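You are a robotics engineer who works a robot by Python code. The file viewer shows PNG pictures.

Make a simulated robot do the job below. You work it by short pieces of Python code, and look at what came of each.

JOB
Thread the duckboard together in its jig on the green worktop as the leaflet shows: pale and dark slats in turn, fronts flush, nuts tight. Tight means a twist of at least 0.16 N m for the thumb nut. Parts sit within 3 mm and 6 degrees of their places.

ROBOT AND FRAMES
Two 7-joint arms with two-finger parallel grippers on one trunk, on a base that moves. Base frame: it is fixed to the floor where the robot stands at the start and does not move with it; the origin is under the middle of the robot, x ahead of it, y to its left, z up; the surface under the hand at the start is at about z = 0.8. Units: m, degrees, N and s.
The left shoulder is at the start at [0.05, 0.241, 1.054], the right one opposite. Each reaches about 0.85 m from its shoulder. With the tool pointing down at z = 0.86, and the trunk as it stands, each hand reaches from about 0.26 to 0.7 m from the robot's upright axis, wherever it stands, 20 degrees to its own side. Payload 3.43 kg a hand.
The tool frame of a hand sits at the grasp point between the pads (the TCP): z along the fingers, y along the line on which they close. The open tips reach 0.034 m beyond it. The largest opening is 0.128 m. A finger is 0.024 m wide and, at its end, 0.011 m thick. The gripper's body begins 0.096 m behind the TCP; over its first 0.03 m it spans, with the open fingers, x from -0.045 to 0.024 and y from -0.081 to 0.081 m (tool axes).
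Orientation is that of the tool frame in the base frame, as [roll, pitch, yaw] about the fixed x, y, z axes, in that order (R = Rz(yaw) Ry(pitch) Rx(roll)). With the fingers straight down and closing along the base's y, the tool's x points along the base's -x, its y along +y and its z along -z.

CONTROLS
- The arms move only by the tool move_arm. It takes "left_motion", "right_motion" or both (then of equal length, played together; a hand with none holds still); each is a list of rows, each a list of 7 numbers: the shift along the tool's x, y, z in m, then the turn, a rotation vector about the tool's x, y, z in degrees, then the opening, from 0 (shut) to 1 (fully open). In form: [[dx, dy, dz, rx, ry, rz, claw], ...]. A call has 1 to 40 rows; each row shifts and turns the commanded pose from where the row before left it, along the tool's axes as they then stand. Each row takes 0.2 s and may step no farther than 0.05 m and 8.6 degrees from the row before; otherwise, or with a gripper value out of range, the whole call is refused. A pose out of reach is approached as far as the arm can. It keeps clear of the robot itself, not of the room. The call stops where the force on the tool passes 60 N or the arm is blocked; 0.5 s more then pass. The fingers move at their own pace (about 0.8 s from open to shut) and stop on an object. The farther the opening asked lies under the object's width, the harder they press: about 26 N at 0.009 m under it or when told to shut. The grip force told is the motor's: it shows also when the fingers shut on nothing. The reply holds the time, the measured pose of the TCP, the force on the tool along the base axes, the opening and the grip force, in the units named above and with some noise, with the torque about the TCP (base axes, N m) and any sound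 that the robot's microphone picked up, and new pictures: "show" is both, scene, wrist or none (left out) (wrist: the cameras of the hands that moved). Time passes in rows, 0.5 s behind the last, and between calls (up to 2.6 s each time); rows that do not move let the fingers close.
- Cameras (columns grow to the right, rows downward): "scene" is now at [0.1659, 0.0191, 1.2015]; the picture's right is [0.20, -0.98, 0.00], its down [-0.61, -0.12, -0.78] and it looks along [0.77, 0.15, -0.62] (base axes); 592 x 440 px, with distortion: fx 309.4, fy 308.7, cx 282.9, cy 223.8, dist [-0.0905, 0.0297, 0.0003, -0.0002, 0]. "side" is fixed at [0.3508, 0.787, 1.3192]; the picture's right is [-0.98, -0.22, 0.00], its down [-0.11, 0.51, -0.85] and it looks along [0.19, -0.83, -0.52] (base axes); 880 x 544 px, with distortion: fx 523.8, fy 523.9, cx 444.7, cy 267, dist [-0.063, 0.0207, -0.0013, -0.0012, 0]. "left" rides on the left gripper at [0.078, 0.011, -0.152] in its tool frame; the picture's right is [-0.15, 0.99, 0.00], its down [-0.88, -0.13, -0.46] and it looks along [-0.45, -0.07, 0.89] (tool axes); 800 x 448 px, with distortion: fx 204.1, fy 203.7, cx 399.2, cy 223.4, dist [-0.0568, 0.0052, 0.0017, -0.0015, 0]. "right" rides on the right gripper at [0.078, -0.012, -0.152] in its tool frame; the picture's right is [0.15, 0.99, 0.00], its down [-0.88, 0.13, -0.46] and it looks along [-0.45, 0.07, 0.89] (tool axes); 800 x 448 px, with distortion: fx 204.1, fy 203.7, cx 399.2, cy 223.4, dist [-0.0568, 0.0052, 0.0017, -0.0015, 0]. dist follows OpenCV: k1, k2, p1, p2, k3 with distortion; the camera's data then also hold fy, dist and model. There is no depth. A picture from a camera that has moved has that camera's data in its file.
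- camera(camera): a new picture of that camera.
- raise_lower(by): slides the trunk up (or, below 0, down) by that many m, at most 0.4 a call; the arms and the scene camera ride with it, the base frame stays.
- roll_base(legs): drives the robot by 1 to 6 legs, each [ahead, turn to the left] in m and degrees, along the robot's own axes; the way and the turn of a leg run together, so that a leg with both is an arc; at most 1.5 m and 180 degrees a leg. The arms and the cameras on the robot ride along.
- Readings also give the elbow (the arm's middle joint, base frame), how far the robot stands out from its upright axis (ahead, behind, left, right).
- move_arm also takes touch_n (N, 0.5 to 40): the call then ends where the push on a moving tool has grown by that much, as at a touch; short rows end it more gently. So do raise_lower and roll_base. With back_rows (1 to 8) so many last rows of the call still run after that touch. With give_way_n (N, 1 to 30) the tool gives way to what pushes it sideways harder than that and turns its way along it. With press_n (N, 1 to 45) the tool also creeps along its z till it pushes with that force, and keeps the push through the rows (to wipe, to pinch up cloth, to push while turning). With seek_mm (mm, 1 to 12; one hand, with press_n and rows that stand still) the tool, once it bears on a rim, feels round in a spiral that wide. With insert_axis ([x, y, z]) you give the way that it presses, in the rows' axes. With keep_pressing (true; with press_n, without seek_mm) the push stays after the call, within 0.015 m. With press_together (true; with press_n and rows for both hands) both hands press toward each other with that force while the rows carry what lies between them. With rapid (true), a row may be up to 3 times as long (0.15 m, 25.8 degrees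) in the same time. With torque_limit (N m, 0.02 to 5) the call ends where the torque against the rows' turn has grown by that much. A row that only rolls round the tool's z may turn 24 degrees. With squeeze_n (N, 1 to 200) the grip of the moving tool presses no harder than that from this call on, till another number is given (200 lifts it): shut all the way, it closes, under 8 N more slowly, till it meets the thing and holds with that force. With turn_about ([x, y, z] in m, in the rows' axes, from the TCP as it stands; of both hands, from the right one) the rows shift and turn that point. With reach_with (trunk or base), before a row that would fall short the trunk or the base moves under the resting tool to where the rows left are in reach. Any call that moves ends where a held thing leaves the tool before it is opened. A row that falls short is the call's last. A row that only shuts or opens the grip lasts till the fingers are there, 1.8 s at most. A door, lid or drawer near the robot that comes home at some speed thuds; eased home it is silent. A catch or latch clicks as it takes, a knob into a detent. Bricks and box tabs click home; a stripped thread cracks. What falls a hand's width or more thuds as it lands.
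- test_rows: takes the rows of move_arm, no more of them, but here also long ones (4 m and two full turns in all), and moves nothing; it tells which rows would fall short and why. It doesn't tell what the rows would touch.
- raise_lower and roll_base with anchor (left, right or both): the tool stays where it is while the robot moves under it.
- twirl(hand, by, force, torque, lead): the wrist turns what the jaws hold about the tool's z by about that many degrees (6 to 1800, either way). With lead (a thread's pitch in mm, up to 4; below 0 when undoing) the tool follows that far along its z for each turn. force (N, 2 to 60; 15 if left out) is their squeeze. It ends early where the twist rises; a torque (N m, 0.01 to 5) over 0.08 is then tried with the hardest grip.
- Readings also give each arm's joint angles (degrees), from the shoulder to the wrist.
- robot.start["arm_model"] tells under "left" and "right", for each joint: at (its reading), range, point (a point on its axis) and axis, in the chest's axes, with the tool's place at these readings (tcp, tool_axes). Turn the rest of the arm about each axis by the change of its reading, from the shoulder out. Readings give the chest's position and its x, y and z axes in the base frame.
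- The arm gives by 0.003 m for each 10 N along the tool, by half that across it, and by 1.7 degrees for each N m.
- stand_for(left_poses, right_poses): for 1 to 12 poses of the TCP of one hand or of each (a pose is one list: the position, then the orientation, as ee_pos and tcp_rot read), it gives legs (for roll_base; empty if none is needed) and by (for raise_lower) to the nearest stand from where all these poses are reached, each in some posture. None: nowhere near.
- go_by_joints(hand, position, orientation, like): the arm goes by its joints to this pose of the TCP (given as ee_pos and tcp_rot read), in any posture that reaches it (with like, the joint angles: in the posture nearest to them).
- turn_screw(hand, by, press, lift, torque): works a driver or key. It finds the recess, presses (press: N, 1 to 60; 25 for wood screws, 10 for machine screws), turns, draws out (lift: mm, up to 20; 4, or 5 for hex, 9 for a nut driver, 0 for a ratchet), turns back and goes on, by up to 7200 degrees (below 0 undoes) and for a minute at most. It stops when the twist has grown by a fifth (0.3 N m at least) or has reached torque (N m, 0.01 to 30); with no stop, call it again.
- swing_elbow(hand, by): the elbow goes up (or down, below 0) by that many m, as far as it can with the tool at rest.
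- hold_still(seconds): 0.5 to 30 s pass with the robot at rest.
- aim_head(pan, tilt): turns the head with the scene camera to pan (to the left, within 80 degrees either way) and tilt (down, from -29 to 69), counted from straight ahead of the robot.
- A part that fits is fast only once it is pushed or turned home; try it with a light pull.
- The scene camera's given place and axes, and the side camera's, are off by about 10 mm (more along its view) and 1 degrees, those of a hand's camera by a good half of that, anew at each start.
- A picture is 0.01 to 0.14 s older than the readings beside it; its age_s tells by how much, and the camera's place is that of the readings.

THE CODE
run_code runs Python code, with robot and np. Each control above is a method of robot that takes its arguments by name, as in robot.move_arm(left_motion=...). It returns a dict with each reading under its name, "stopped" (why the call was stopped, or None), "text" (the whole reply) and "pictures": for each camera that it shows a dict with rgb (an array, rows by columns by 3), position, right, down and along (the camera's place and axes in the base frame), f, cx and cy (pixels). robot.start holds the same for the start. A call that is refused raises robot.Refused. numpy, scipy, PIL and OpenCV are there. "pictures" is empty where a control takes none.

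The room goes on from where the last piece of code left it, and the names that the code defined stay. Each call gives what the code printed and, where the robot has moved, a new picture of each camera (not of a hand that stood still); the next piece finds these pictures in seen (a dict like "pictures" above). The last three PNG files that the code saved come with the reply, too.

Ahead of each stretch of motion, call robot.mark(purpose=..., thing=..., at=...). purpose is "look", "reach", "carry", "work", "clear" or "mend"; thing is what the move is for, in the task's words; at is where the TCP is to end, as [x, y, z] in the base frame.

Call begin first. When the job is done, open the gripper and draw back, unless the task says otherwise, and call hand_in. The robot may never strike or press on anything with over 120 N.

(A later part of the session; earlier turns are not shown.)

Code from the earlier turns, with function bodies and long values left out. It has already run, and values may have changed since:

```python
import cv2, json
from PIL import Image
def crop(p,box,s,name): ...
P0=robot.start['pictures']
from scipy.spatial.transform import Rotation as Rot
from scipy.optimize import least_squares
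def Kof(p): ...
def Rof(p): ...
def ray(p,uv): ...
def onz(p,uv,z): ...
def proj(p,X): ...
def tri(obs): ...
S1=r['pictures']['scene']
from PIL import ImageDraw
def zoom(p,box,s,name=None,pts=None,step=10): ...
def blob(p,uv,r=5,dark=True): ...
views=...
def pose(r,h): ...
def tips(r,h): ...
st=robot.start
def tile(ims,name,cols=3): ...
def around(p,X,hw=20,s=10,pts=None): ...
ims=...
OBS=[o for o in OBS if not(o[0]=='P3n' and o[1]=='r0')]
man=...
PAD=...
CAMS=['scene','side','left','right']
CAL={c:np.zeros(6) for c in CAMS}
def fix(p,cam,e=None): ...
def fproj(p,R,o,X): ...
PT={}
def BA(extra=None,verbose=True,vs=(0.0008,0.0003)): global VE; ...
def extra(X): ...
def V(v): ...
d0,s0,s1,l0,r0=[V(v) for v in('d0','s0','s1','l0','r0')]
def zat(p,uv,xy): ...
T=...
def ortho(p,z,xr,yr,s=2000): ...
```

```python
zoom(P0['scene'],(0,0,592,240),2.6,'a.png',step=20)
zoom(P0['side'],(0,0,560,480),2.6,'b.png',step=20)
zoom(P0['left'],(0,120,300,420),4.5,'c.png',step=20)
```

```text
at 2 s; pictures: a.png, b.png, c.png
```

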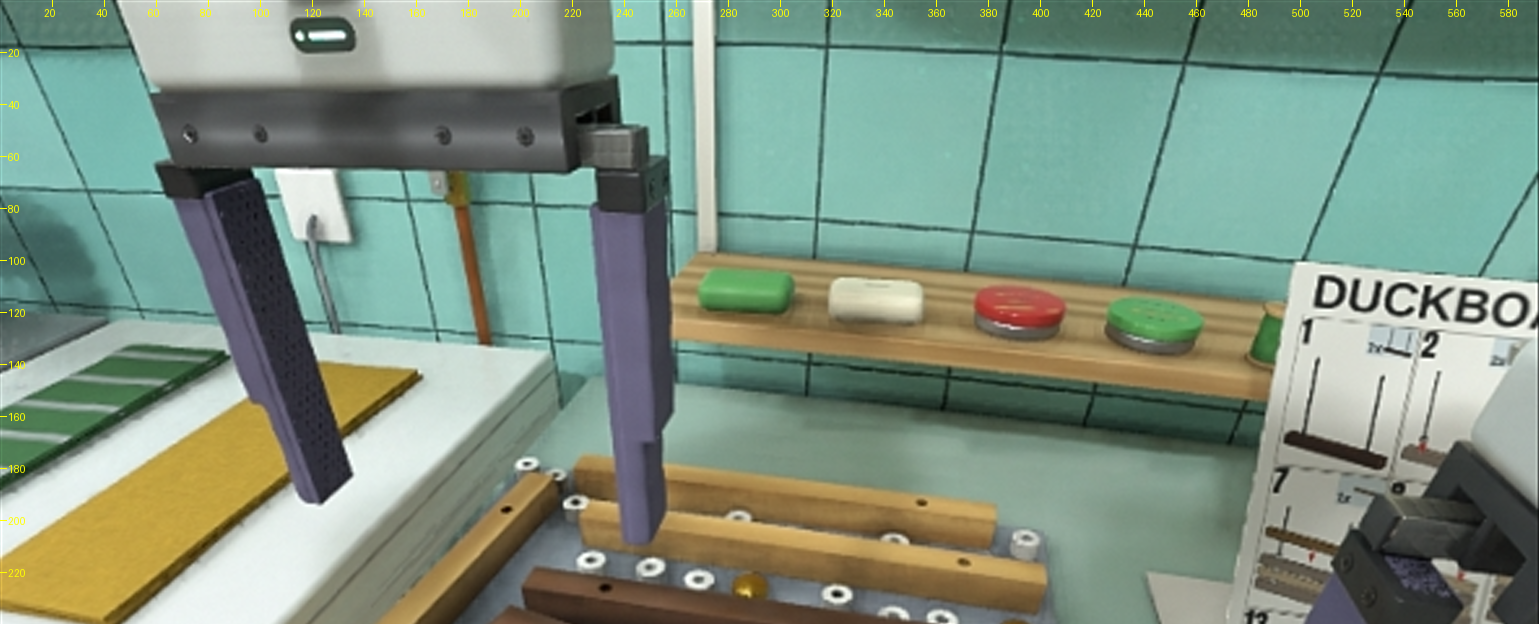

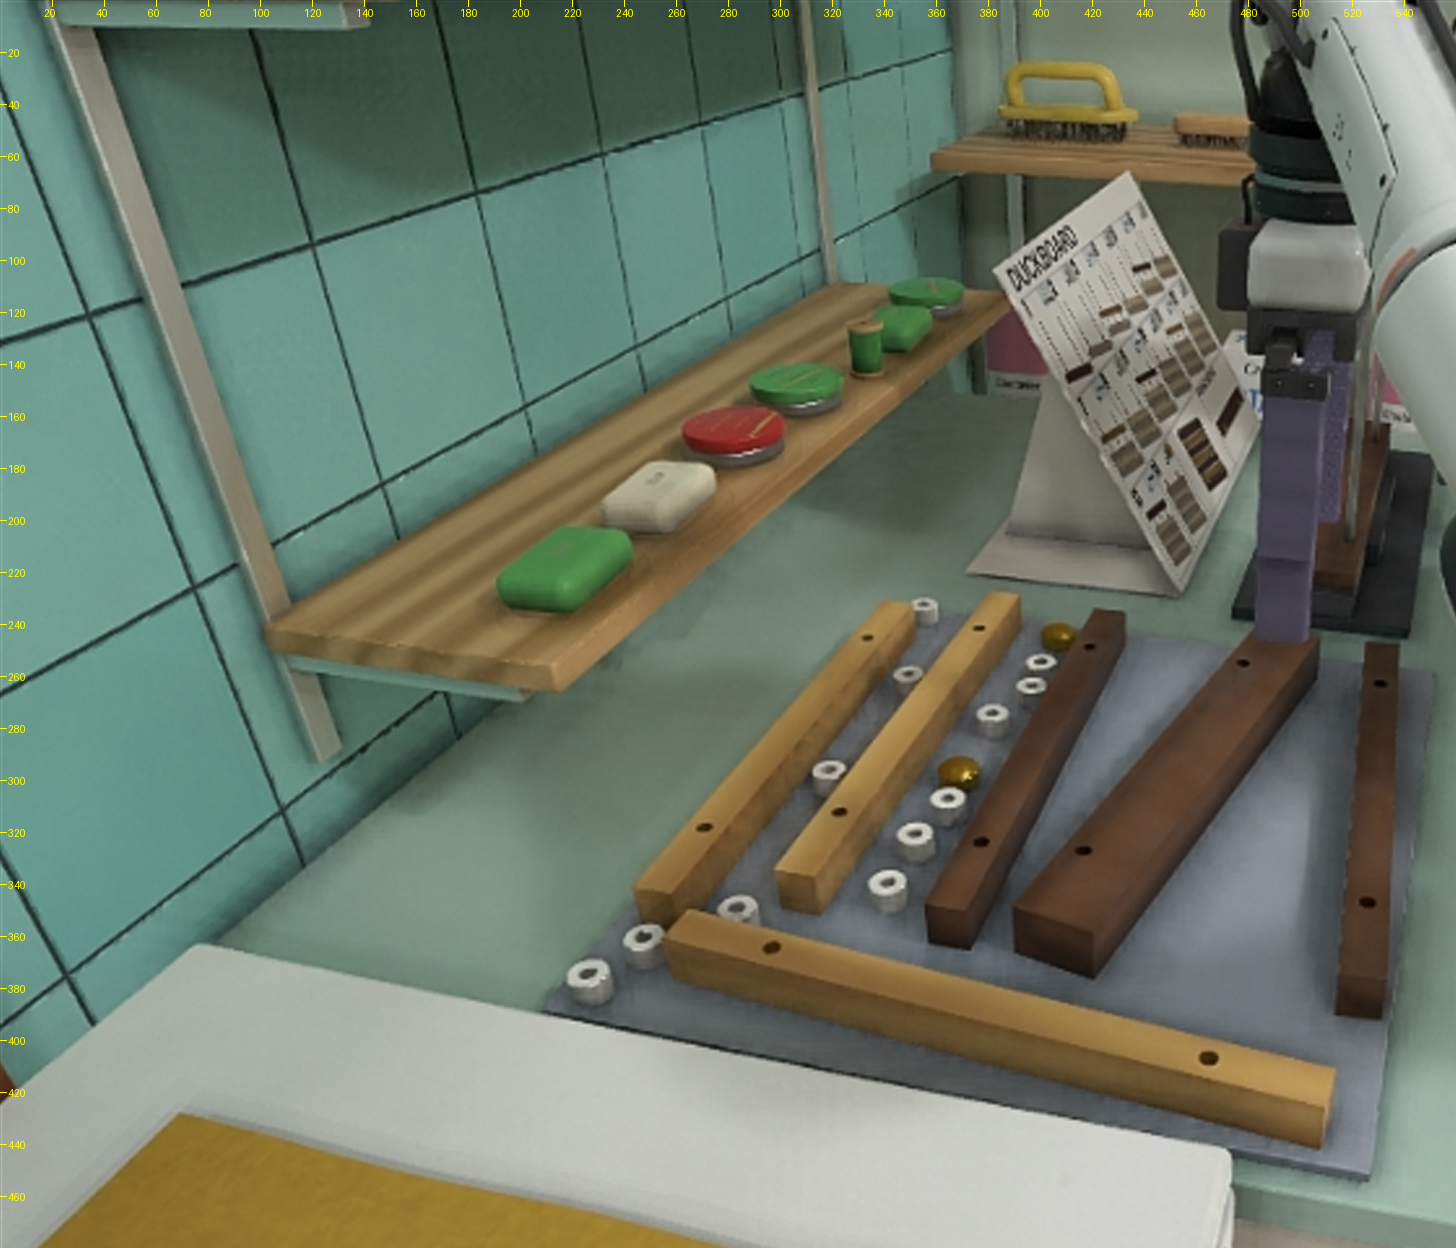

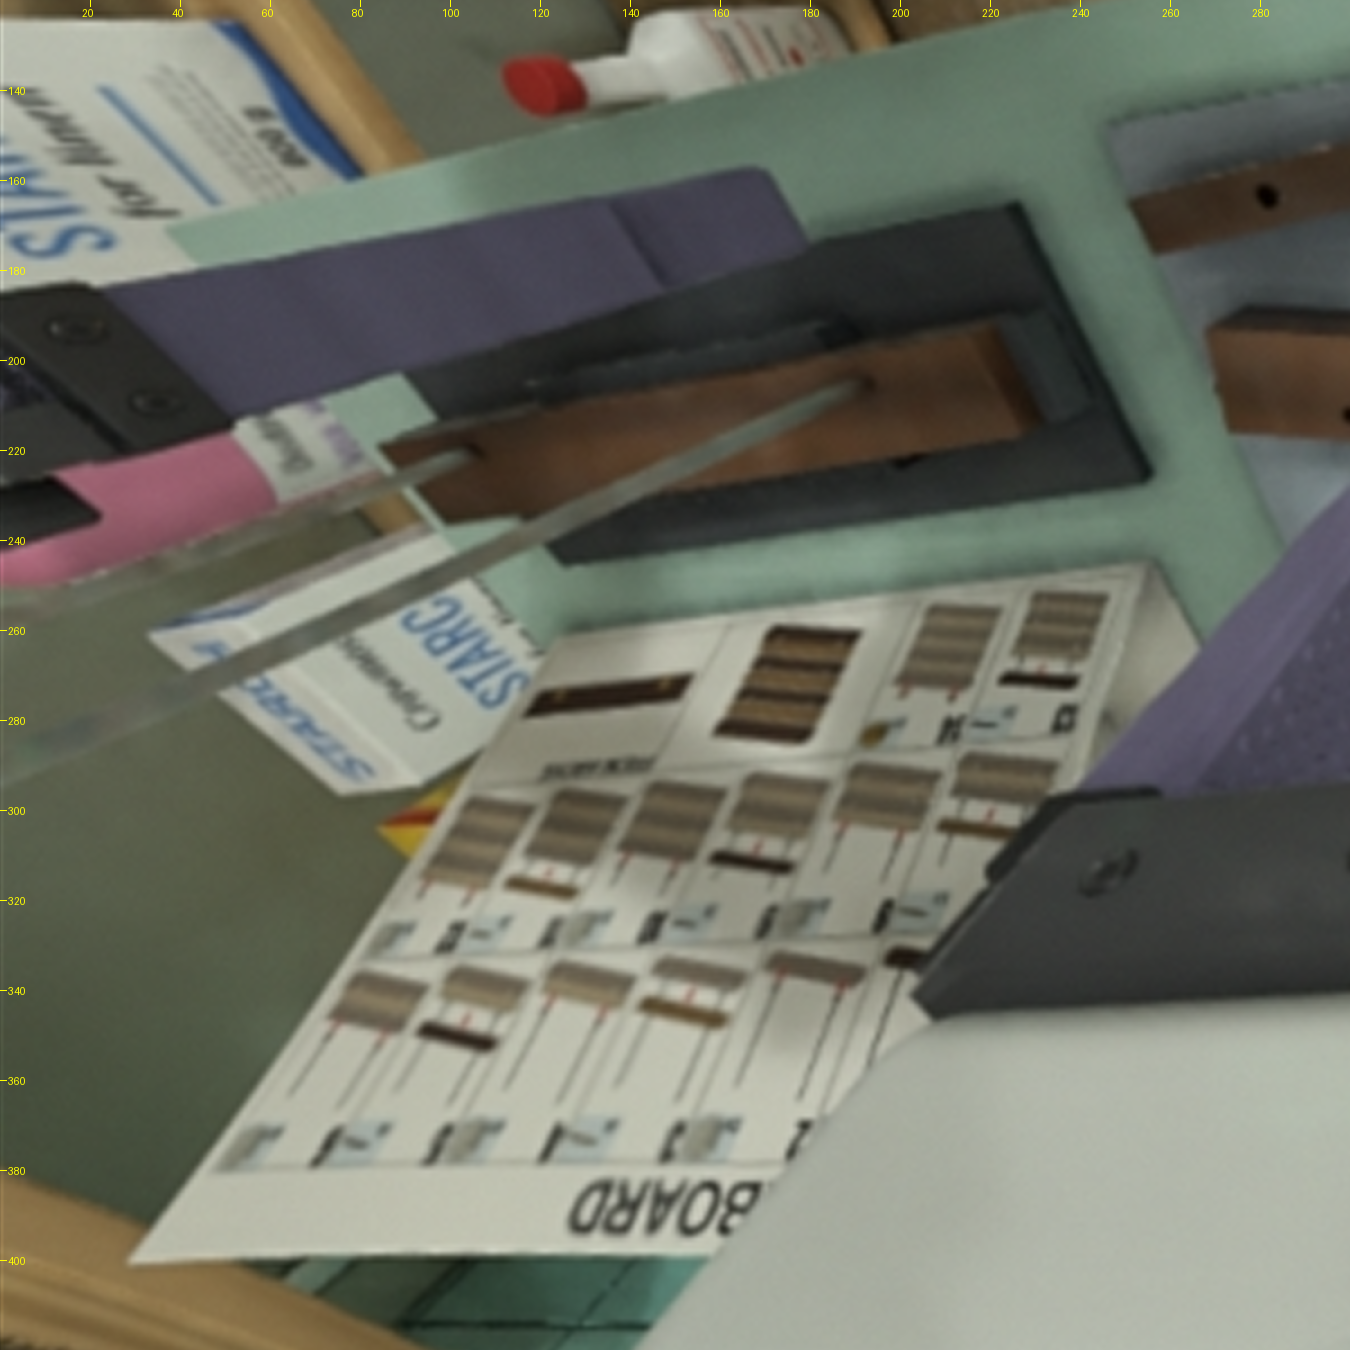

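```python
print('soap',tri([(d0,(217,213)),(s0,(287,108))]))
print('red tin',tri([(d0,(282,163)),(s0,(392,116))]))
print('shelf back',tri([(d0,(103,239)),(s0,(267,97))]))
print('washer far corner',tri([(d0,(76,363)),(s0,(212,135))]))
print('washer near corner',tri([(d0,(473,443)),(l0,(524,143))]))
print('leaflet TL',tri([(d0,(382,104)),(s0,(498,101)),(s1,(196.5,102))]))
print('leaflet TR',tri([(d0,(434,66)),(l0,(28.5,400.5))]))
print('leaflet BL',tri([(d0,(454,228)),(l0,(256,245)),(s1,(243,267))]))
z=tri([(d0,(103,239)),(s0,(267,97))])[0][2]
print('shelf front',onz(d0,[(213,255),(300,181),(385,116)],z))
print('upper shelf bracket at y .31',(lambda d:d0['position']+d*(0.30-d0['position'][1])/d[1])(ray(d0,(141,8))))
print('rod2 top?',zat(s1,(451,114),PT['R2b']))
print('table corner',onz(s1,(515,267),0.803),onz(r0,(119,101),0.803))
print('side shelf',[(lambda d:d0['position']+d*(y-d0['position'][1])/d[1])(ray(d0,(600,70))) for y in(-0.7,-0.8,-0.9)])
print('pink bottle top',tri([(s1,(510,180)),(r0,(3,182))]),'starch',tri([(r0,(152,100)),(l0,(79,159))]))
AM=st['arm_model']
def fk(h,q,links=False):
    m=AM[h];R=np.eye(3);t=np.zeros(3);P=[];A=[]
    for i in range(7):
        a=np.array(m['axis'][i]);a=a/np.linalg.norm(a);p=np.array(m['point'][i])
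        P.append(R@p+t);A.append(R@a)
        th=np.radians(q[i]-m['at'][i]);Kx=np.array([[0,-a[2],a[1]],[a[2],0,-a[0]],[-a[1],a[0],0]])
        Ri=np.eye(3)+np.sin(th)*Kx+(1-np.cos(th))*Kx@Kx
        t=R@(p-Ri@p)+t;R=R@Ri
    tc=R@np.array(m['tcp'])+t;Rt=R@np.array(m['tool_axes']).T
    return (tc,Rt,np.array(P),np.array(A)) if links else (tc,Rt)
for h in('left','right'): print(fk(h,st[h+'_joint angles'],True)[:3])
```

```text
soap (array([0.8481, 0.1519, 0.9701]), [array([0.1, 0.2]), array([ 0. , -0.2])])
red tin (array([ 0.8553, -0.0774,  0.9693]), [array([0.1, 0.2]), array([ 0.1, -0.2])])
shelf back (array([0.9947, 0.2363, 0.9491]), [array([0.3, 0.8]), array([ 0.1, -0.5])])
washer far corner (array([0.9445, 0.389 , 0.8461]), [array([-0.3, -0.5]), array([-0.1,  0.2])])
washer near corner (array([0.3957, 0.3915, 0.8398]), [array([1.3, 0.4]), array([-0.1,  0.9])])
leaflet TL (array([ 0.6917, -0.2081,  1.0606]), [array([-0.1, -0.2]), array([0.4, 0.4]), array([-0.4, -0. ])])
leaflet TR (array([ 0.6822, -0.6175,  1.0626]), [array([ 0. , -0.1]), array([ 0.3, -0.2])])
leaflet BL (array([ 0.5402, -0.2043,  0.8023]), [array([-0.2,  0.5]), array([-0.7, -0.3]), array([-0.4, -0.6])])
shelf front [[ 0.804   0.2382  0.9491]
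 [ 0.806  -0.0473  0.9491]
 [ 0.7901 -0.5149  0.9491]]
upper shelf bracket at y .31 [0.768  0.3    1.2756]
rod2 top? [ 0.405  -0.4911  1.0728]
table corner [ 0.2701 -0.641   0.803 ] [ 0.2722 -0.6413  0.803 ]
side shelf [array([ 0.2502, -0.7   ,  1.0615]), array([ 0.2437, -0.8   ,  1.044 ]), array([ 0.2372, -0.9   ,  1.0266])]
pink bottle top (array([ 0.3962, -0.7869,  0.8871]), [array([-2.3,  1.6]), array([-9. , -0.8])]) starch (array([ 0.2642, -0.6943,  0.6986]), [array([ 1.1, -3.6]), array([0.1, 2.8])])
(array([0.405 , 0.1725, 0.0001]), array([[-1.    ,  0.0007, -0.0007],
       [ 0.0007,  1.    , -0.0003],
       [ 0.0007, -0.0003, -1.    ]]), array([[0.05  , 0.1767, 0.    ],
       [0.05  , 0.2411, 0.    ],
       [0.1185, 0.2977, 0.0275],
       [0.2873, 0.4142, 0.1012],
       [0.3358, 0.3437, 0.1492],
       [0.4052, 0.1726, 0.2361],
       [0.4052, 0.1726, 0.1811]]))
(array([ 0.3286, -0.1761, -0.0559]), array([[-1.    , -0.0008,  0.0003],
       [-0.0008,  1.    ,  0.0013],
       [-0.0003,  0.0013, -1.    ]]), array([[ 0.05  , -0.1768,  0.    ],
       [ 0.05  , -0.2412,  0.    ],
       [ 0.1169, -0.3049,  0.01  ],
       [ 0.2837, -0.4409,  0.0445],
       [ 0.3102, -0.3599,  0.093 ],
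       [ 0.3285, -0.1764,  0.1801],
       [ 0.3286, -0.1763,  0.1251]]))
at 2 s; pictures: none, as the robot has not moved
```

```python
def ori(az,tilt=0):
    # tool leans so that it points to azimuth az (deg) by tilt from straight down; camera (+x) on the rear/under side
    return Rot.from_euler('z',az,degrees=True).as_matrix()@Rot.from_euler('y',-tilt,degrees=True).as_matrix()@np.diag([-1.,1,-1])
def rows_between(p0,R0,p1,R1,o,n=1):
    out=[];rv=Rot.from_matrix(R0.T@R1).as_rotvec();R=R0;
    for i in range(n):
        out.append(list(R.T@(p1-p0)/n)+list(np.degrees(rv)/n)+[o]);R=R@Rot.from_rotvec(rv/n).as_matrix()
    return [[float(x) for x in r] for r in out]
p,R=pose(st,'right')
print(ori(0,40))
t=robot.test_rows(right_motion=rows_between(p,R,np.array([0.55,-0.1,0.8]),ori(30,40),1))
print(t)
t=robot.test_rows(right_motion=rows_between(p,R,np.array([0.75,0.1,0.8]),ori(90,0),1))
print(t)
eul=lambda R:[float(x) for x in Rot.from_matrix(R).as_euler('xyz',degrees=True)]
print(robot.stand_for(right_poses=[[0.74,0.102,0.85]+eul(ori(90)),[0.537,0.322,0.85]+eul(ori(0)),[0.405,-0.3725,1.16]+eul(ori(90)),[0.403,-0.4925,1.16]+eul(ori(0)),[0.407,-0.2525,1.16]+eul(ori(0))]))
for uv in[(660,290),(585,430),(586,510),(690,400),(678,130),(690,30)]:
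    d=ray(d0,uv);print(uv,[(d0['position']+d*(y-d0['position'][1])/d[1]).round(3) for y in(0.1,0,-0.1)])
```

```text
[[-0.766   0.      0.6428]
 [ 0.      1.      0.    ]
 [-0.6428  0.     -0.766 ]]
{'stopped': None, 'text': 'every row is in reach', 'every row is in reach': '', 'pictures': {}}
{'stopped': None, 'text': 'right hand would fall short: row 1 (row 1: joint 7 at its end (1 is at the shoulder); short by 0.26 m and 44.0 degrees; no clear posture reaches the last pose from here; it does with the base 0.3 m ahead and 0.0 to the left and the trunk moved by 0.15; with reach_with the robot looks for a place from which the rows are in reach)', 'right hand would fall short': 'row 1 (row 1: joint 7 at its end (1 is at the shoulder); short by 0.26 m and 44.0 degrees; no clear posture reaches the last pose from here; it does with the base 0.3 m ahead and 0.0 to the left and the trunk moved by 0.15; with reach_with the robot looks for a place from which the rows are in reach)', 'pictures': {}}
{'stopped': None, 'text': 'legs: [[0.0, 45.0], [0.1061, 0.0], [0.0, -15.0]]\nby: 0.1', 'legs': [[0.0, 45.0], [0.1061, 0.0], [0.0, -15.0]], 'by': 0.1, 'pictures': {}}
(660, 290) [array([0.167, 0.1  , 0.896]), array([0.141, 0.   , 0.835]), array([ 0.115, -0.1  ,  0.774])]
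(585, 430) [array([0.229, 0.1  , 0.579]), array([0.212, 0.   , 0.472]), array([ 0.195, -0.1  ,  0.365])]
(586, 510) [array([0.19 , 0.1  , 0.346]), array([0.168, 0.   , 0.206]), array([ 0.145, -0.1  ,  0.065])]
(690, 400) [array([0.072, 0.1  , 0.689]), array([0.032, 0.   , 0.598]), array([-0.008, -0.1  ,  0.506])]
(678, 130) [array([0.195, 0.1  , 1.135]), array([0.173, 0.   , 1.108]), array([ 0.151, -0.1  ,  1.081])]
(690, 30) [array([0.207, 0.1  , 1.252]), array([0.187, 0.   , 1.242]), array([ 0.167, -0.1  ,  1.232])]
at 2 s; pictures: scene, side
```

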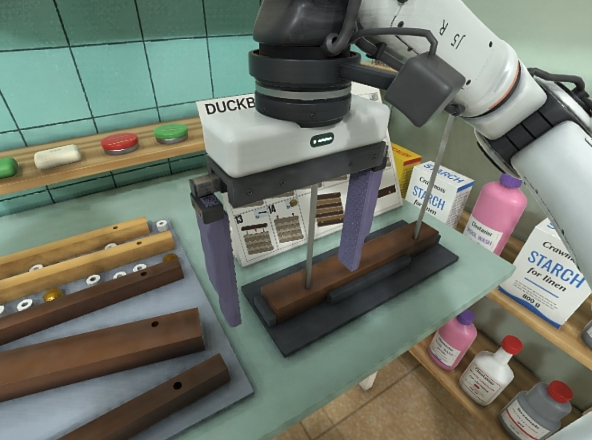

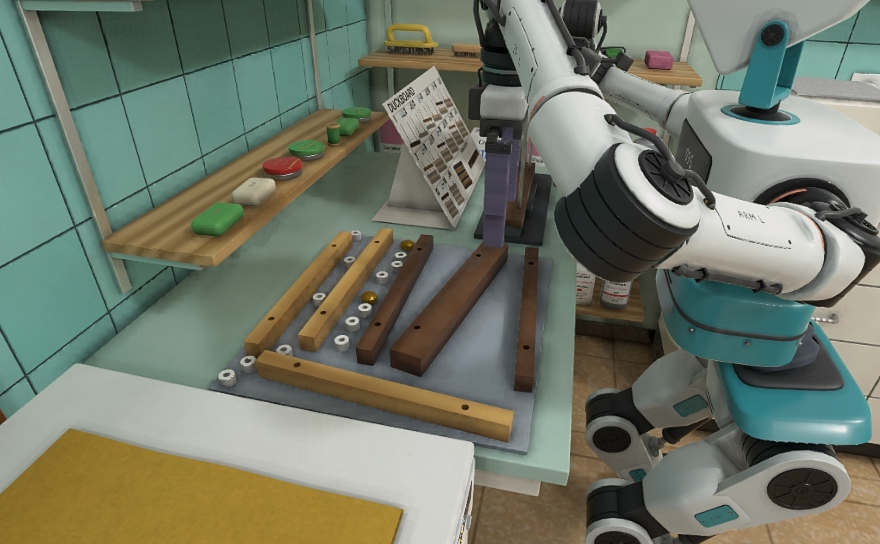

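```python
def rotv(a,th):
    K=np.array([[0,-a[2],a[1]],[a[2],0,-a[0]],[-a[1],a[0],0]]);return np.eye(3)+np.sin(th)*K+(1-np.cos(th))*K@K
def un(v): v=np.array(v,float);return v/np.linalg.norm(v)
def sp1(a,u,v):
    u=u-a*(a@u);v=v-a*(a@v);return np.arctan2(a@np.cross(u,v),u@v)
def dec3(R,a,b,c):
    # R = rot(a,t1) rot(b,t2) rot(c,t3)
    v=R@c;A=a@c-(a@b)*(b@c);B=a@np.cross(b,c);C=a@v-(a@b)*(b@c);n=np.hypot(A,B)
    if abs(C)>n: return []
    out=[]
    for s in(1,-1):
        t2=np.arctan2(B,A)+s*np.arccos(C/n);R2=rotv(b,t2);t1=sp1(a,R2@c,v);R3=R2.T@rotv(a,t1).T@R
        out.append(np.array([t1,t2,sp1(c,b,R3@b)]))
    return out
def wrap(q,rng):
    mid=np.mean(rng,axis=1);return (q-mid+180)%360-180+mid
def ik(h,p,R,sw):
    # chest-frame target; sw: swivel deg, 0 = elbow up, + = elbow outward
    m=AM[h];ax=[un(a) for a in m['axis']];P=np.array(m['point']);S,E0,W0=P[1],P[3],P[5];Rt0=np.array(m['tool_axes']).T;at=np.array(m['at']);rng=np.array(m['range'])
    Rall=R@Rt0.T;W=p-Rall@(np.array(m['tcp'])-W0);d=np.linalg.norm(W-S)
    u=S-E0;v=W0-E0;a=ax[3];up=u-a*(a@u);vp=v-a*(a@v);c=(up@up+vp@vp-(d*d-(a@(u-v))**2))/(2*np.linalg.norm(up)*np.linalg.norm(vp))
    if abs(c)>1: return None
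    t0=sp1(a,v,u);t4=t0-np.sign(t0)*np.arccos(c);R4=rotv(a,t4);W1=E0+R4@v
    def fr(w,e):
        w=un(w);e=un(e-w*(w@e));return np.c_[w,e,np.cross(w,e)]
    w=un(W-S);e=rotv(w,np.radians(sw)*(1 if h=='right' else -1))@np.array([0,0,1.])
    R3=fr(w,e)@fr(W1-S,E0-S).T;best=None
    for t in dec3(R3,*ax[:3]):
        for t_ in dec3((R3@R4).T@Rall,*ax[4:]):
            q=wrap(at+np.degrees(np.r_[t,t4,t_]),rng);mg=np.minimum(q-rng[:,0],rng[:,1]-q).min()
            if np.sign(q[5])!=np.sign(at[5]) and abs(q[5])>20: mg-=1000
            if best is None or mg>best[0]: best=(mg,q,S+R3@(E0-S),W)
    return best
def segd(a,b,c,d):
    t=np.linspace(0,1,25)[:,None];X=a+t*(b-a);s=np.clip((X-c)@(d-c)/((d-c)@(d-c)),0,1);return np.linalg.norm(X-(c+s[:,None]*(d-c)),axis=1).min()
RODS=[(PT['R1b'],PT['R1b']+[0,0,0.275]),(PT['R2b'],PT['R2b']+[0,0,0.275])]
def survey(stand,T,h='right'):
    bx,by,hd,zc=stand;Rb=Rot.from_euler('z',hd,degrees=True).as_matrix();o=np.array([bx,by,zc]);S=o+Rb@np.array(AM[h]['point'][1])
    print('stand',stand,'shoulder',S)
    for n,p,R in T:
        s=''
        for sw in(0,20,40,60,80,100,120):
            b=ik(h,Rb.T@(np.array(p)-o),Rb.T@R,sw)
            if b is None: s='  out of reach';break
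            E=o+Rb@b[2];W=o+Rb@b[3];cl=min(min(segd(S,E,*r),segd(E,W,*r)) for r in RODS)
            s+=(' %3d/%3d '%(b[0],cl*1000)) if b[0]>0 else '    -    '
            if sw==60: q=b[1]
        print('%-10s'%n,s,'' if b is None else q.round(0))
T=[('P2',(0.74,0.102,0.85),ori(90)),('P2-',(0.74,0.102,0.85),ori(-90)),('P1',(0.666,0.069,0.85),ori(90)),('P3',(0.537,0.322,0.85),ori(-6)),('D1',(0.358,0.081,0.85),ori(93)),('D1-',(0.358,0.081,0.85),ori(-87)),('W',(0.477,0.08,0.85),ori(77)),('W-',(0.477,0.08,0.85),ori(-103)),
('slat hi',(0.405,-0.3725,1.16),ori(90)),('slat lo',(0.405,-0.3725,0.89),ori(90)),('slat hi-',(0.405,-0.3725,1.16),ori(-90)),('slat lo-',(0.405,-0.3725,0.89),ori(-90)),
('nut1',(0.407,-0.2525,1.16),ori(0)),('nut2',(0.403,-0.4925,1.16),ori(0)),('N2',(0.613,-0.09,0.84),ori(0)),
('B4',(0.624,0.022,0.835),ori(90,35)),('B1',(0.624,0.21,0.835),ori(90,35)),('B6',(0.6,-0.0386,0.835),ori(0,35)),('A6',(0.71,-0.105,0.835),ori(0,35)),('A1',(0.74,0.33,0.835),ori(30,35)),
('sp1 hi',(0.395,-0.24,1.15),ori(-30,35)),('sp1 lo',(0.395,-0.24,0.88),ori(-30,35)),('sp2 hi',(0.39,-0.48,1.15),ori(-30,35)),('sp2 lo',(0.39,-0.48,0.88),ori(-30,35))]
print(ik('right',*fk('right',st['right_joint angles']),70))
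for stand in[(0.08,0.2,15,1.2),(0.075,0.1,20,1.2)]: survey(stand,T)
```

```text
(np.float64(23.600079950512225), array([ 138.8451,   45.8962, -108.4014,  120.3999,  -52.6588,   89.8173, -111.1534]), array([ 0.2057, -0.4505,  0.1685]), array([ 0.3285, -0.1764,  0.1801]))
stand (0.08, 0.2, 15, 1.2) shoulder [ 0.1907 -0.02    1.2   ]
P2             -        -       4/250   24/227   39/209   31/202   23/209  [  91.   23. -122.   48.  -67.   68.  125.]
P2-            -        -       4/250   24/227   39/209   31/202   23/209  [  91.   23. -122.   48.  -67.   68.  -55.]
P1             -        -        -      19/181   29/135   28/116   17/127  [  99.   37. -127.   79.  -75.   61.  140.]
P3             -        -       9/315   24/295   30/275   28/265   17/269  [  97.    3. -122.   78.  -75.   61.  -90.]
D1             -        -        -        -        -        -        -     [ 107.   39. -141.  144. -116.   57. -151.]
D1-            -        -        -        -        -        -        -     [ 107.   39. -141.  144. -116.   57.   29.]
W              -        -        -       5/171    1/ 86     -        -     [ 109.   45. -137.  124.  -97.   55. -167.]
W-             -        -        -       9/171   20/ 86   20/ 39    9/ 67  [ 109.   45. -137.  124.  -97.   55.   13.]
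slat hi        -        -        -       7/296   14/287    0/268     -     [ 36. 140. -49.  91. -51.  88.  70.]
slat lo      15/109   20/115   25/118   26/119   24/119   20/118    9/115  [ 59. 120. -91. 101. -79.  60.  83.]
slat hi-       -        -        -       7/296   14/287    0/268     -     [  36.  140.  -49.   91.  -51.   88. -110.]
slat lo-     14/109   20/115   25/118   26/119   24/119   20/118    9/115  [ 59. 120. -91. 101. -79.  60. -97.]
nut1           -        -        -        -       2/270    0/248     -     [ 37. 145. -39. 112. -48.  86. 180.]
nut2          7/275   10/275   14/275   19/273   11/266    2/253     -     [ 28. 127. -51.  58. -54.  95. 139.]
N2             -       2/202    7/158    7/103   32/ 41   28/ 19   15/ 46  [ 109.   62. -140.   94.  -82.   57. -140.]
B4             -        -        -      16/ 73   58/ 15   49/ 23   35/ 50  [  95.   62. -131.   85.  -39.   42.   94.]
B1             -        -        -      19/165   39/117   35/100   37/111  [  93.   38. -128.   85.  -46.   28.  120.]
B6             -        -       2/132    0/ 70   10/ 43    9/ 75    5/111  [ 106.   67. -147.  124. -156.   52.  -76.]
A6             -       5/166    2/119    9/ 63   28/ 12   24/ 29   18/ 57  [ 101.   67. -138.   98. -136.   35. -102.]
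A1             -        -       4/296   22/275   35/257   31/250   19/255  [  88.    8. -124.   62. -109.   34. -120.]
sp1 hi         -        -        -        -        -        -        -     [  54.  170.  -48.  144.  -64.   49. -142.]
sp1 lo         -        -        -        -        -        -        -     [  74.  133. -122.  146. -166.   50.  -88.]
sp2 hi         -        -        -        -        -        -        -     [ 50. 153. -73.  99. -51.  47. 172.]
sp2 lo       25/152   22/152   17/152    7/152    1/152     -        -     [  77.  136. -114.  101.  -96.   21. -165.]
stand (0.075, 0.1, 20, 1.2) shoulder [ 0.2045 -0.1096  1.2   ]
P2             -        -       5/198   25/183   37/170   32/164   25/167  [  89.   15. -122.   40.  -65.   69.  130.]
P2-            -        -       5/198   25/183   37/170   32/165   25/167  [  89.   15. -122.   40.  -65.   69.  -50.]
P1             -        -       1/188   21/151   21/114   23/ 94   17/101  [  98.   30. -126.   75.  -74.   61.  149.]
P3             -        -       8/252   14/242   18/232   19/226   17/227  [  93.   -9. -122.   56.  -69.   66.  -94.]
D1             -        -       3/231    8/185    8/126    8/ 80    7/ 59  [ 105.   22. -132.  135. -107.   55. -140.]
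D1-            -        -       3/231    8/185    8/126    8/ 80    8/ 59  [ 105.   22. -132.  135. -107.   55.   40.]
W              -        -        -      15/159   13/ 98    8/ 56    0/ 50  [ 105.   33. -131.  117.  -93.   55. -156.]
W-             -        -        -      15/159   26/ 98   26/ 56   10/ 50  [ 105.   33. -131.  117.  -93.   55.   24.]
slat hi        -        -        -        -       7/259    0/249     -     [ 42. 150. -49. 110. -48.  86.  83.]
slat lo       8/117   14/120   18/120   19/119   17/119   11/119    6/120  [ 60. 127. -93. 120. -87.  58. 101.]
slat hi-       -        -        -        -       7/259    0/249     -     [ 42. 150. -49. 110. -48.  86. -97.]
slat lo-      8/117   14/120   18/120   19/119   17/119   11/119    6/120  [ 60. 127. -93. 120. -87.  58. -79.]
nut1           -        -        -        -      13/256    1/236     -     [  41.  149.  -32.  125.  -43.   85. -164.]
nut2           -        -        -       4/259   10/256    0/248     -     [ 40. 143. -58.  86. -52.  89. 154.]
N2             -        -       5/156    9/111   43/ 63   28/ 39   14/ 18  [ 108.   57. -138.   99.  -84.   56. -124.]
B4             -        -        -      14/ 84   50/ 44   45/ 43   42/ 14  [  96.   58. -132.   92.  -45.   32.  109.]
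B1             -        -       0/181   20/140   27/102   25/ 85   27/ 88  [  92.   30. -127.   81.  -51.   25.  134.]
B6             -        -        -       6/ 88    9/ 32    5/  1     -     [ 100.   54. -141.  124. -152.   63.  -62.]
A6             -        -        -      10/ 85   21/ 52   17/ 32   11/  2  [ 100.   61. -137.  104. -141.   44.  -86.]
A1             -        -       4/238   18/228   21/220   22/216   19/218  [  84.   -4. -124.   41.  -98.   37. -128.]
sp1 hi         -        -        -        -        -        -        -     [  60.  169.  -27.  155.  -59.   61. -121.]
sp1 lo         -        -        -        -        -        -        -     [  79.  118. -139.  157.  179.   76.  -68.]
sp2 hi         -        -        -        -        -        -       0/259  [  52.  168.  -72.  120.  -56.   44. -175.]
sp2 lo       19/152   14/152    7/152     -        -        -        -     [  76.  147. -117.  121. -131.   25. -130.]
at 2 s; pictures: none, as the robot has not moved
```

```python
def spT(c,az,tilt=32,dz=0.024):
    R=ori(az,tilt);return np.array(c)-R[:,2]*dz,R
T=[('P2',(0.74,0.102,0.85),ori(90)),('P1',(0.666,0.069,0.85),ori(90)),('P1-',(0.666,0.069,0.85),ori(-90)),('P3',(0.537,0.322,0.85),ori(-6)),('D1',(0.358,0.081,0.85),ori(93)),('D1-',(0.358,0.081,0.85),ori(-87)),('W',(0.477,0.08,0.85),ori(77)),('W-',(0.477,0.08,0.85),ori(-103)),
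('slat hi',(0.405,-0.3725,1.16),ori(90)),('slat lo',(0.405,-0.3725,0.89),ori(90)),('slat hi-',(0.405,-0.3725,1.16),ori(-90)),('slat lo-',(0.405,-0.3725,0.89),ori(-90)),
('nut1',(0.407,-0.2525,1.16),ori(-45)),('nut2',(0.403,-0.4925,1.16),ori(-60)),('N2',(0.613,-0.09,0.84),ori(0)),('B6v',(0.612,-0.0386,0.84),ori(0)),('A5v',(0.70,0,0.84),ori(0))]
for n,az in[('B4',-90),('B1',-90),('B4',90),('B1',90),('B6',0),('A6',0),('A6',-30),('A5',0),('A1',30)]: T.append((n+' %d'%az,)+spT(PT[n]-[0,0,0.005],az))
for az in(30,0,-30,-60):
    for nm in('R1b','R2b'):
        for z in(1.13,0.853): T.append(('%s %d %s'%(nm[:2],az,'h' if z>1 else 'l'),)+spT([PT[nm][0],PT[nm][1],z],az))
for stand in[(0.08,0.27,0,1.22)]: survey(stand,T)
```

```text
stand (0.08, 0.27, 0, 1.22) shoulder [0.13   0.0288 1.22  ]
P2           out of reach 
P1             -        -       4/256   23/214   42/183   32/174   23/189  [  91.   20. -123.   58.  -70.   63.  123.]
P1-            -        -       4/256   23/214   42/183   32/174   23/189  [  91.   20. -123.   58.  -70.   63.  -57.]
P3             -        -       9/370   17/338   21/310   23/297   20/304  [  94.   -6. -123.   71.  -74.   60. -102.]
D1             -        -        -        -        -       4/123    8/178  [ 104.   40. -139.  135. -113.   55. -175.]
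D1-            -        -        -       7/176    8/110    8/123    8/178  [ 104.   40. -139.  135. -113.   55.    5.]
W              -        -        -        -        -       4/104   12/144  [ 103.   37. -132.  112.  -93.   54.  175.]
W-             -        -        -      14/179   32/112   28/104   13/144  [ 103.   37. -132.  112.  -93.   54.   -5.]
slat hi      11/298    3/299   12/298   23/294   14/284    3/265     -     [  4. 123. -17.  72. -55.  90.  65.]
slat lo      13/103   24/109   36/113   47/115   10/115   26/114   15/110  [ -6.  99. -24.  79. -74.  62.  74.]
slat hi-     11/298    3/299   12/298   23/294   14/284    3/265     -     [   4.  123.  -17.   72.  -55.   90. -115.]
slat lo-     13/102   24/109   36/113   47/115   10/115   26/113   15/110  [  -6.   99.  -24.   79.  -74.   62. -106.]
nut1           -        -       4/275   18/275   16/271    2/253     -     [  12.  129.  -16.   98.  -53.   85. -139.]
nut2         out of reach 
N2             -        -        -      14/121   16/ 89   14/ 87    9/107  [  94.   44. -126.   72.  -75.   59. -157.]
B6v            -        -        -      20/142   24/104   21/101   16/124  [  95.   39. -127.   75.  -76.   59. -149.]
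A5v            -        -       3/231    7/206    9/190    8/186    6/195  [  86.   19. -121.   39.  -66.   67. -164.]
B4 -90         -        -       4/300   22/261   21/232   13/225    6/237  [  87.    9. -125.   60.  -95.   83.  -35.]
B1 -90       out of reach 
B4 90          -        -       1/146   24/112   50/ 91   44/ 97   33/115  [  86.   41. -123.   62.  -36.   54.   85.]
B1 90          -        -       2/250   22/201   43/169   48/164   44/183  [  88.   21. -125.   67.  -39.   40.  107.]
B6 0           -        -        -      11/110   23/101   20/121   15/148  [  96.   54. -135.  107. -142.   39.  -95.]
A6 0           -        -        -      21/ 96   28/ 76   19/ 85   10/104  [  89.   47. -125.   73. -106.   28. -136.]
A6 -30         -        -       0/177   21/132   34/102   23/109   11/132  [  89.   38. -125.   72. -119.   46.  -93.]
A5 0           -        -        -      18/135   33/ 98   26/109   18/139  [  92.   40. -128.   87. -126.   36. -106.]
A1 30          -        -       4/352   15/335   17/322   14/318    8/324  [  82.   -8. -125.   41.  -83.   32. -154.]
R1 30 h        -        -       1/268   11/268   21/268   28/268   16/264  [ 36. 135. -50. 104. -29.  61. 119.]
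R1 30 l      19/137   29/137   36/137   37/137   22/137   15/137   30/137  [  67.  110. -103.  103.  -54.   33.  115.]
R2 30 h      out of reach 
R2 30 l      out of reach 
R1 0 h         -        -        -       4/268     -        -        -     [ 41. 142. -49. 120. -46.  46. 163.]
R1 0 l       15/137   25/137   25/137    8/137     -        -       6/137  [  66.  113. -106.  118. -111.   22. -164.]
R2 0 h       13/268   17/268   22/268   28/268   34/268   31/268   21/267  [ 24. 119. -48.  57. -31.  69. 124.]
R2 0 l       16/137   39/137   50/137   19/137   11/137   29/137   43/137  [  94.   99. -127.   56.  -37.   45.  112.]
R1 -30 h       -        -        -       5/268   14/268   14/268   10/259  [  40.  141.  -39.  130.  -74.   50. -139.]
R1 -30 l      4/137     -       0/137   13/137   15/137   11/137   15/137  [  56.  107.  -98.  128. -150.   42.  -95.]
R2 -30 h      3/268    6/268   13/268    0/268     -        -        -     [ 31. 126. -50.  79. -53.  52. 171.]
R2 -30 l     26/137   37/137   28/137     -        -        -       0/137  [  75.  104. -109.   78.  -77.   26.  179.]
R1 -60 h       -        -        -      14/268   14/268    6/255     -     [ 28. 133. -21. 130. -86.  72. -94.]
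R1 -60 l       -      14/132   15/133   15/136    5/137   11/137    3/137  [  -6.   99.  -34.  128. -144.   65.  -59.]
R2 -60 h       -       2/268   11/268   21/268   31/268   30/265   17/250  [  25.  126.  -41.   87.  -78.   57. -138.]
R2 -60 l     13/126   32/137   41/137   46/137   13/137   25/137   21/137  [  60.  100.  -94.   86. -117.   38. -112.]
at 2 s; pictures: none, as the robot has not moved
```

```python
print('wheels',onz(l0,[(305,96),(378,82)],0.07),onz(r0,[(422,102),(500,117)],0.07))
print('leg s1',onz(s1,(365,390),0))
print('leg s0',onz(s0,(205,425),0),onz(s0,(190,438),0))
zoom(P0['scene'],(0,280,300,440),5,'a.png',step=20)
zoom(P0['side'],(420,250,880,544),3.2,'b.png',step=20)
zoom(P0['left'],(200,0,800,200),2.6,'c.png',step=20)
```

```text
wheels [[ 0.1459 -0.257   0.07  ]
 [ 0.1491  0.1062  0.07  ]] [[ 0.173  -0.0953  0.07  ]
 [ 0.1779  0.2897  0.07  ]]
leg s1 [ 0.4621 -0.6147  0.    ]
leg s0 [0.4707 0.3552 0.    ] [0.4208 0.3892 0.    ]
at 2 s; pictures: a.png, b.png, c.png
```

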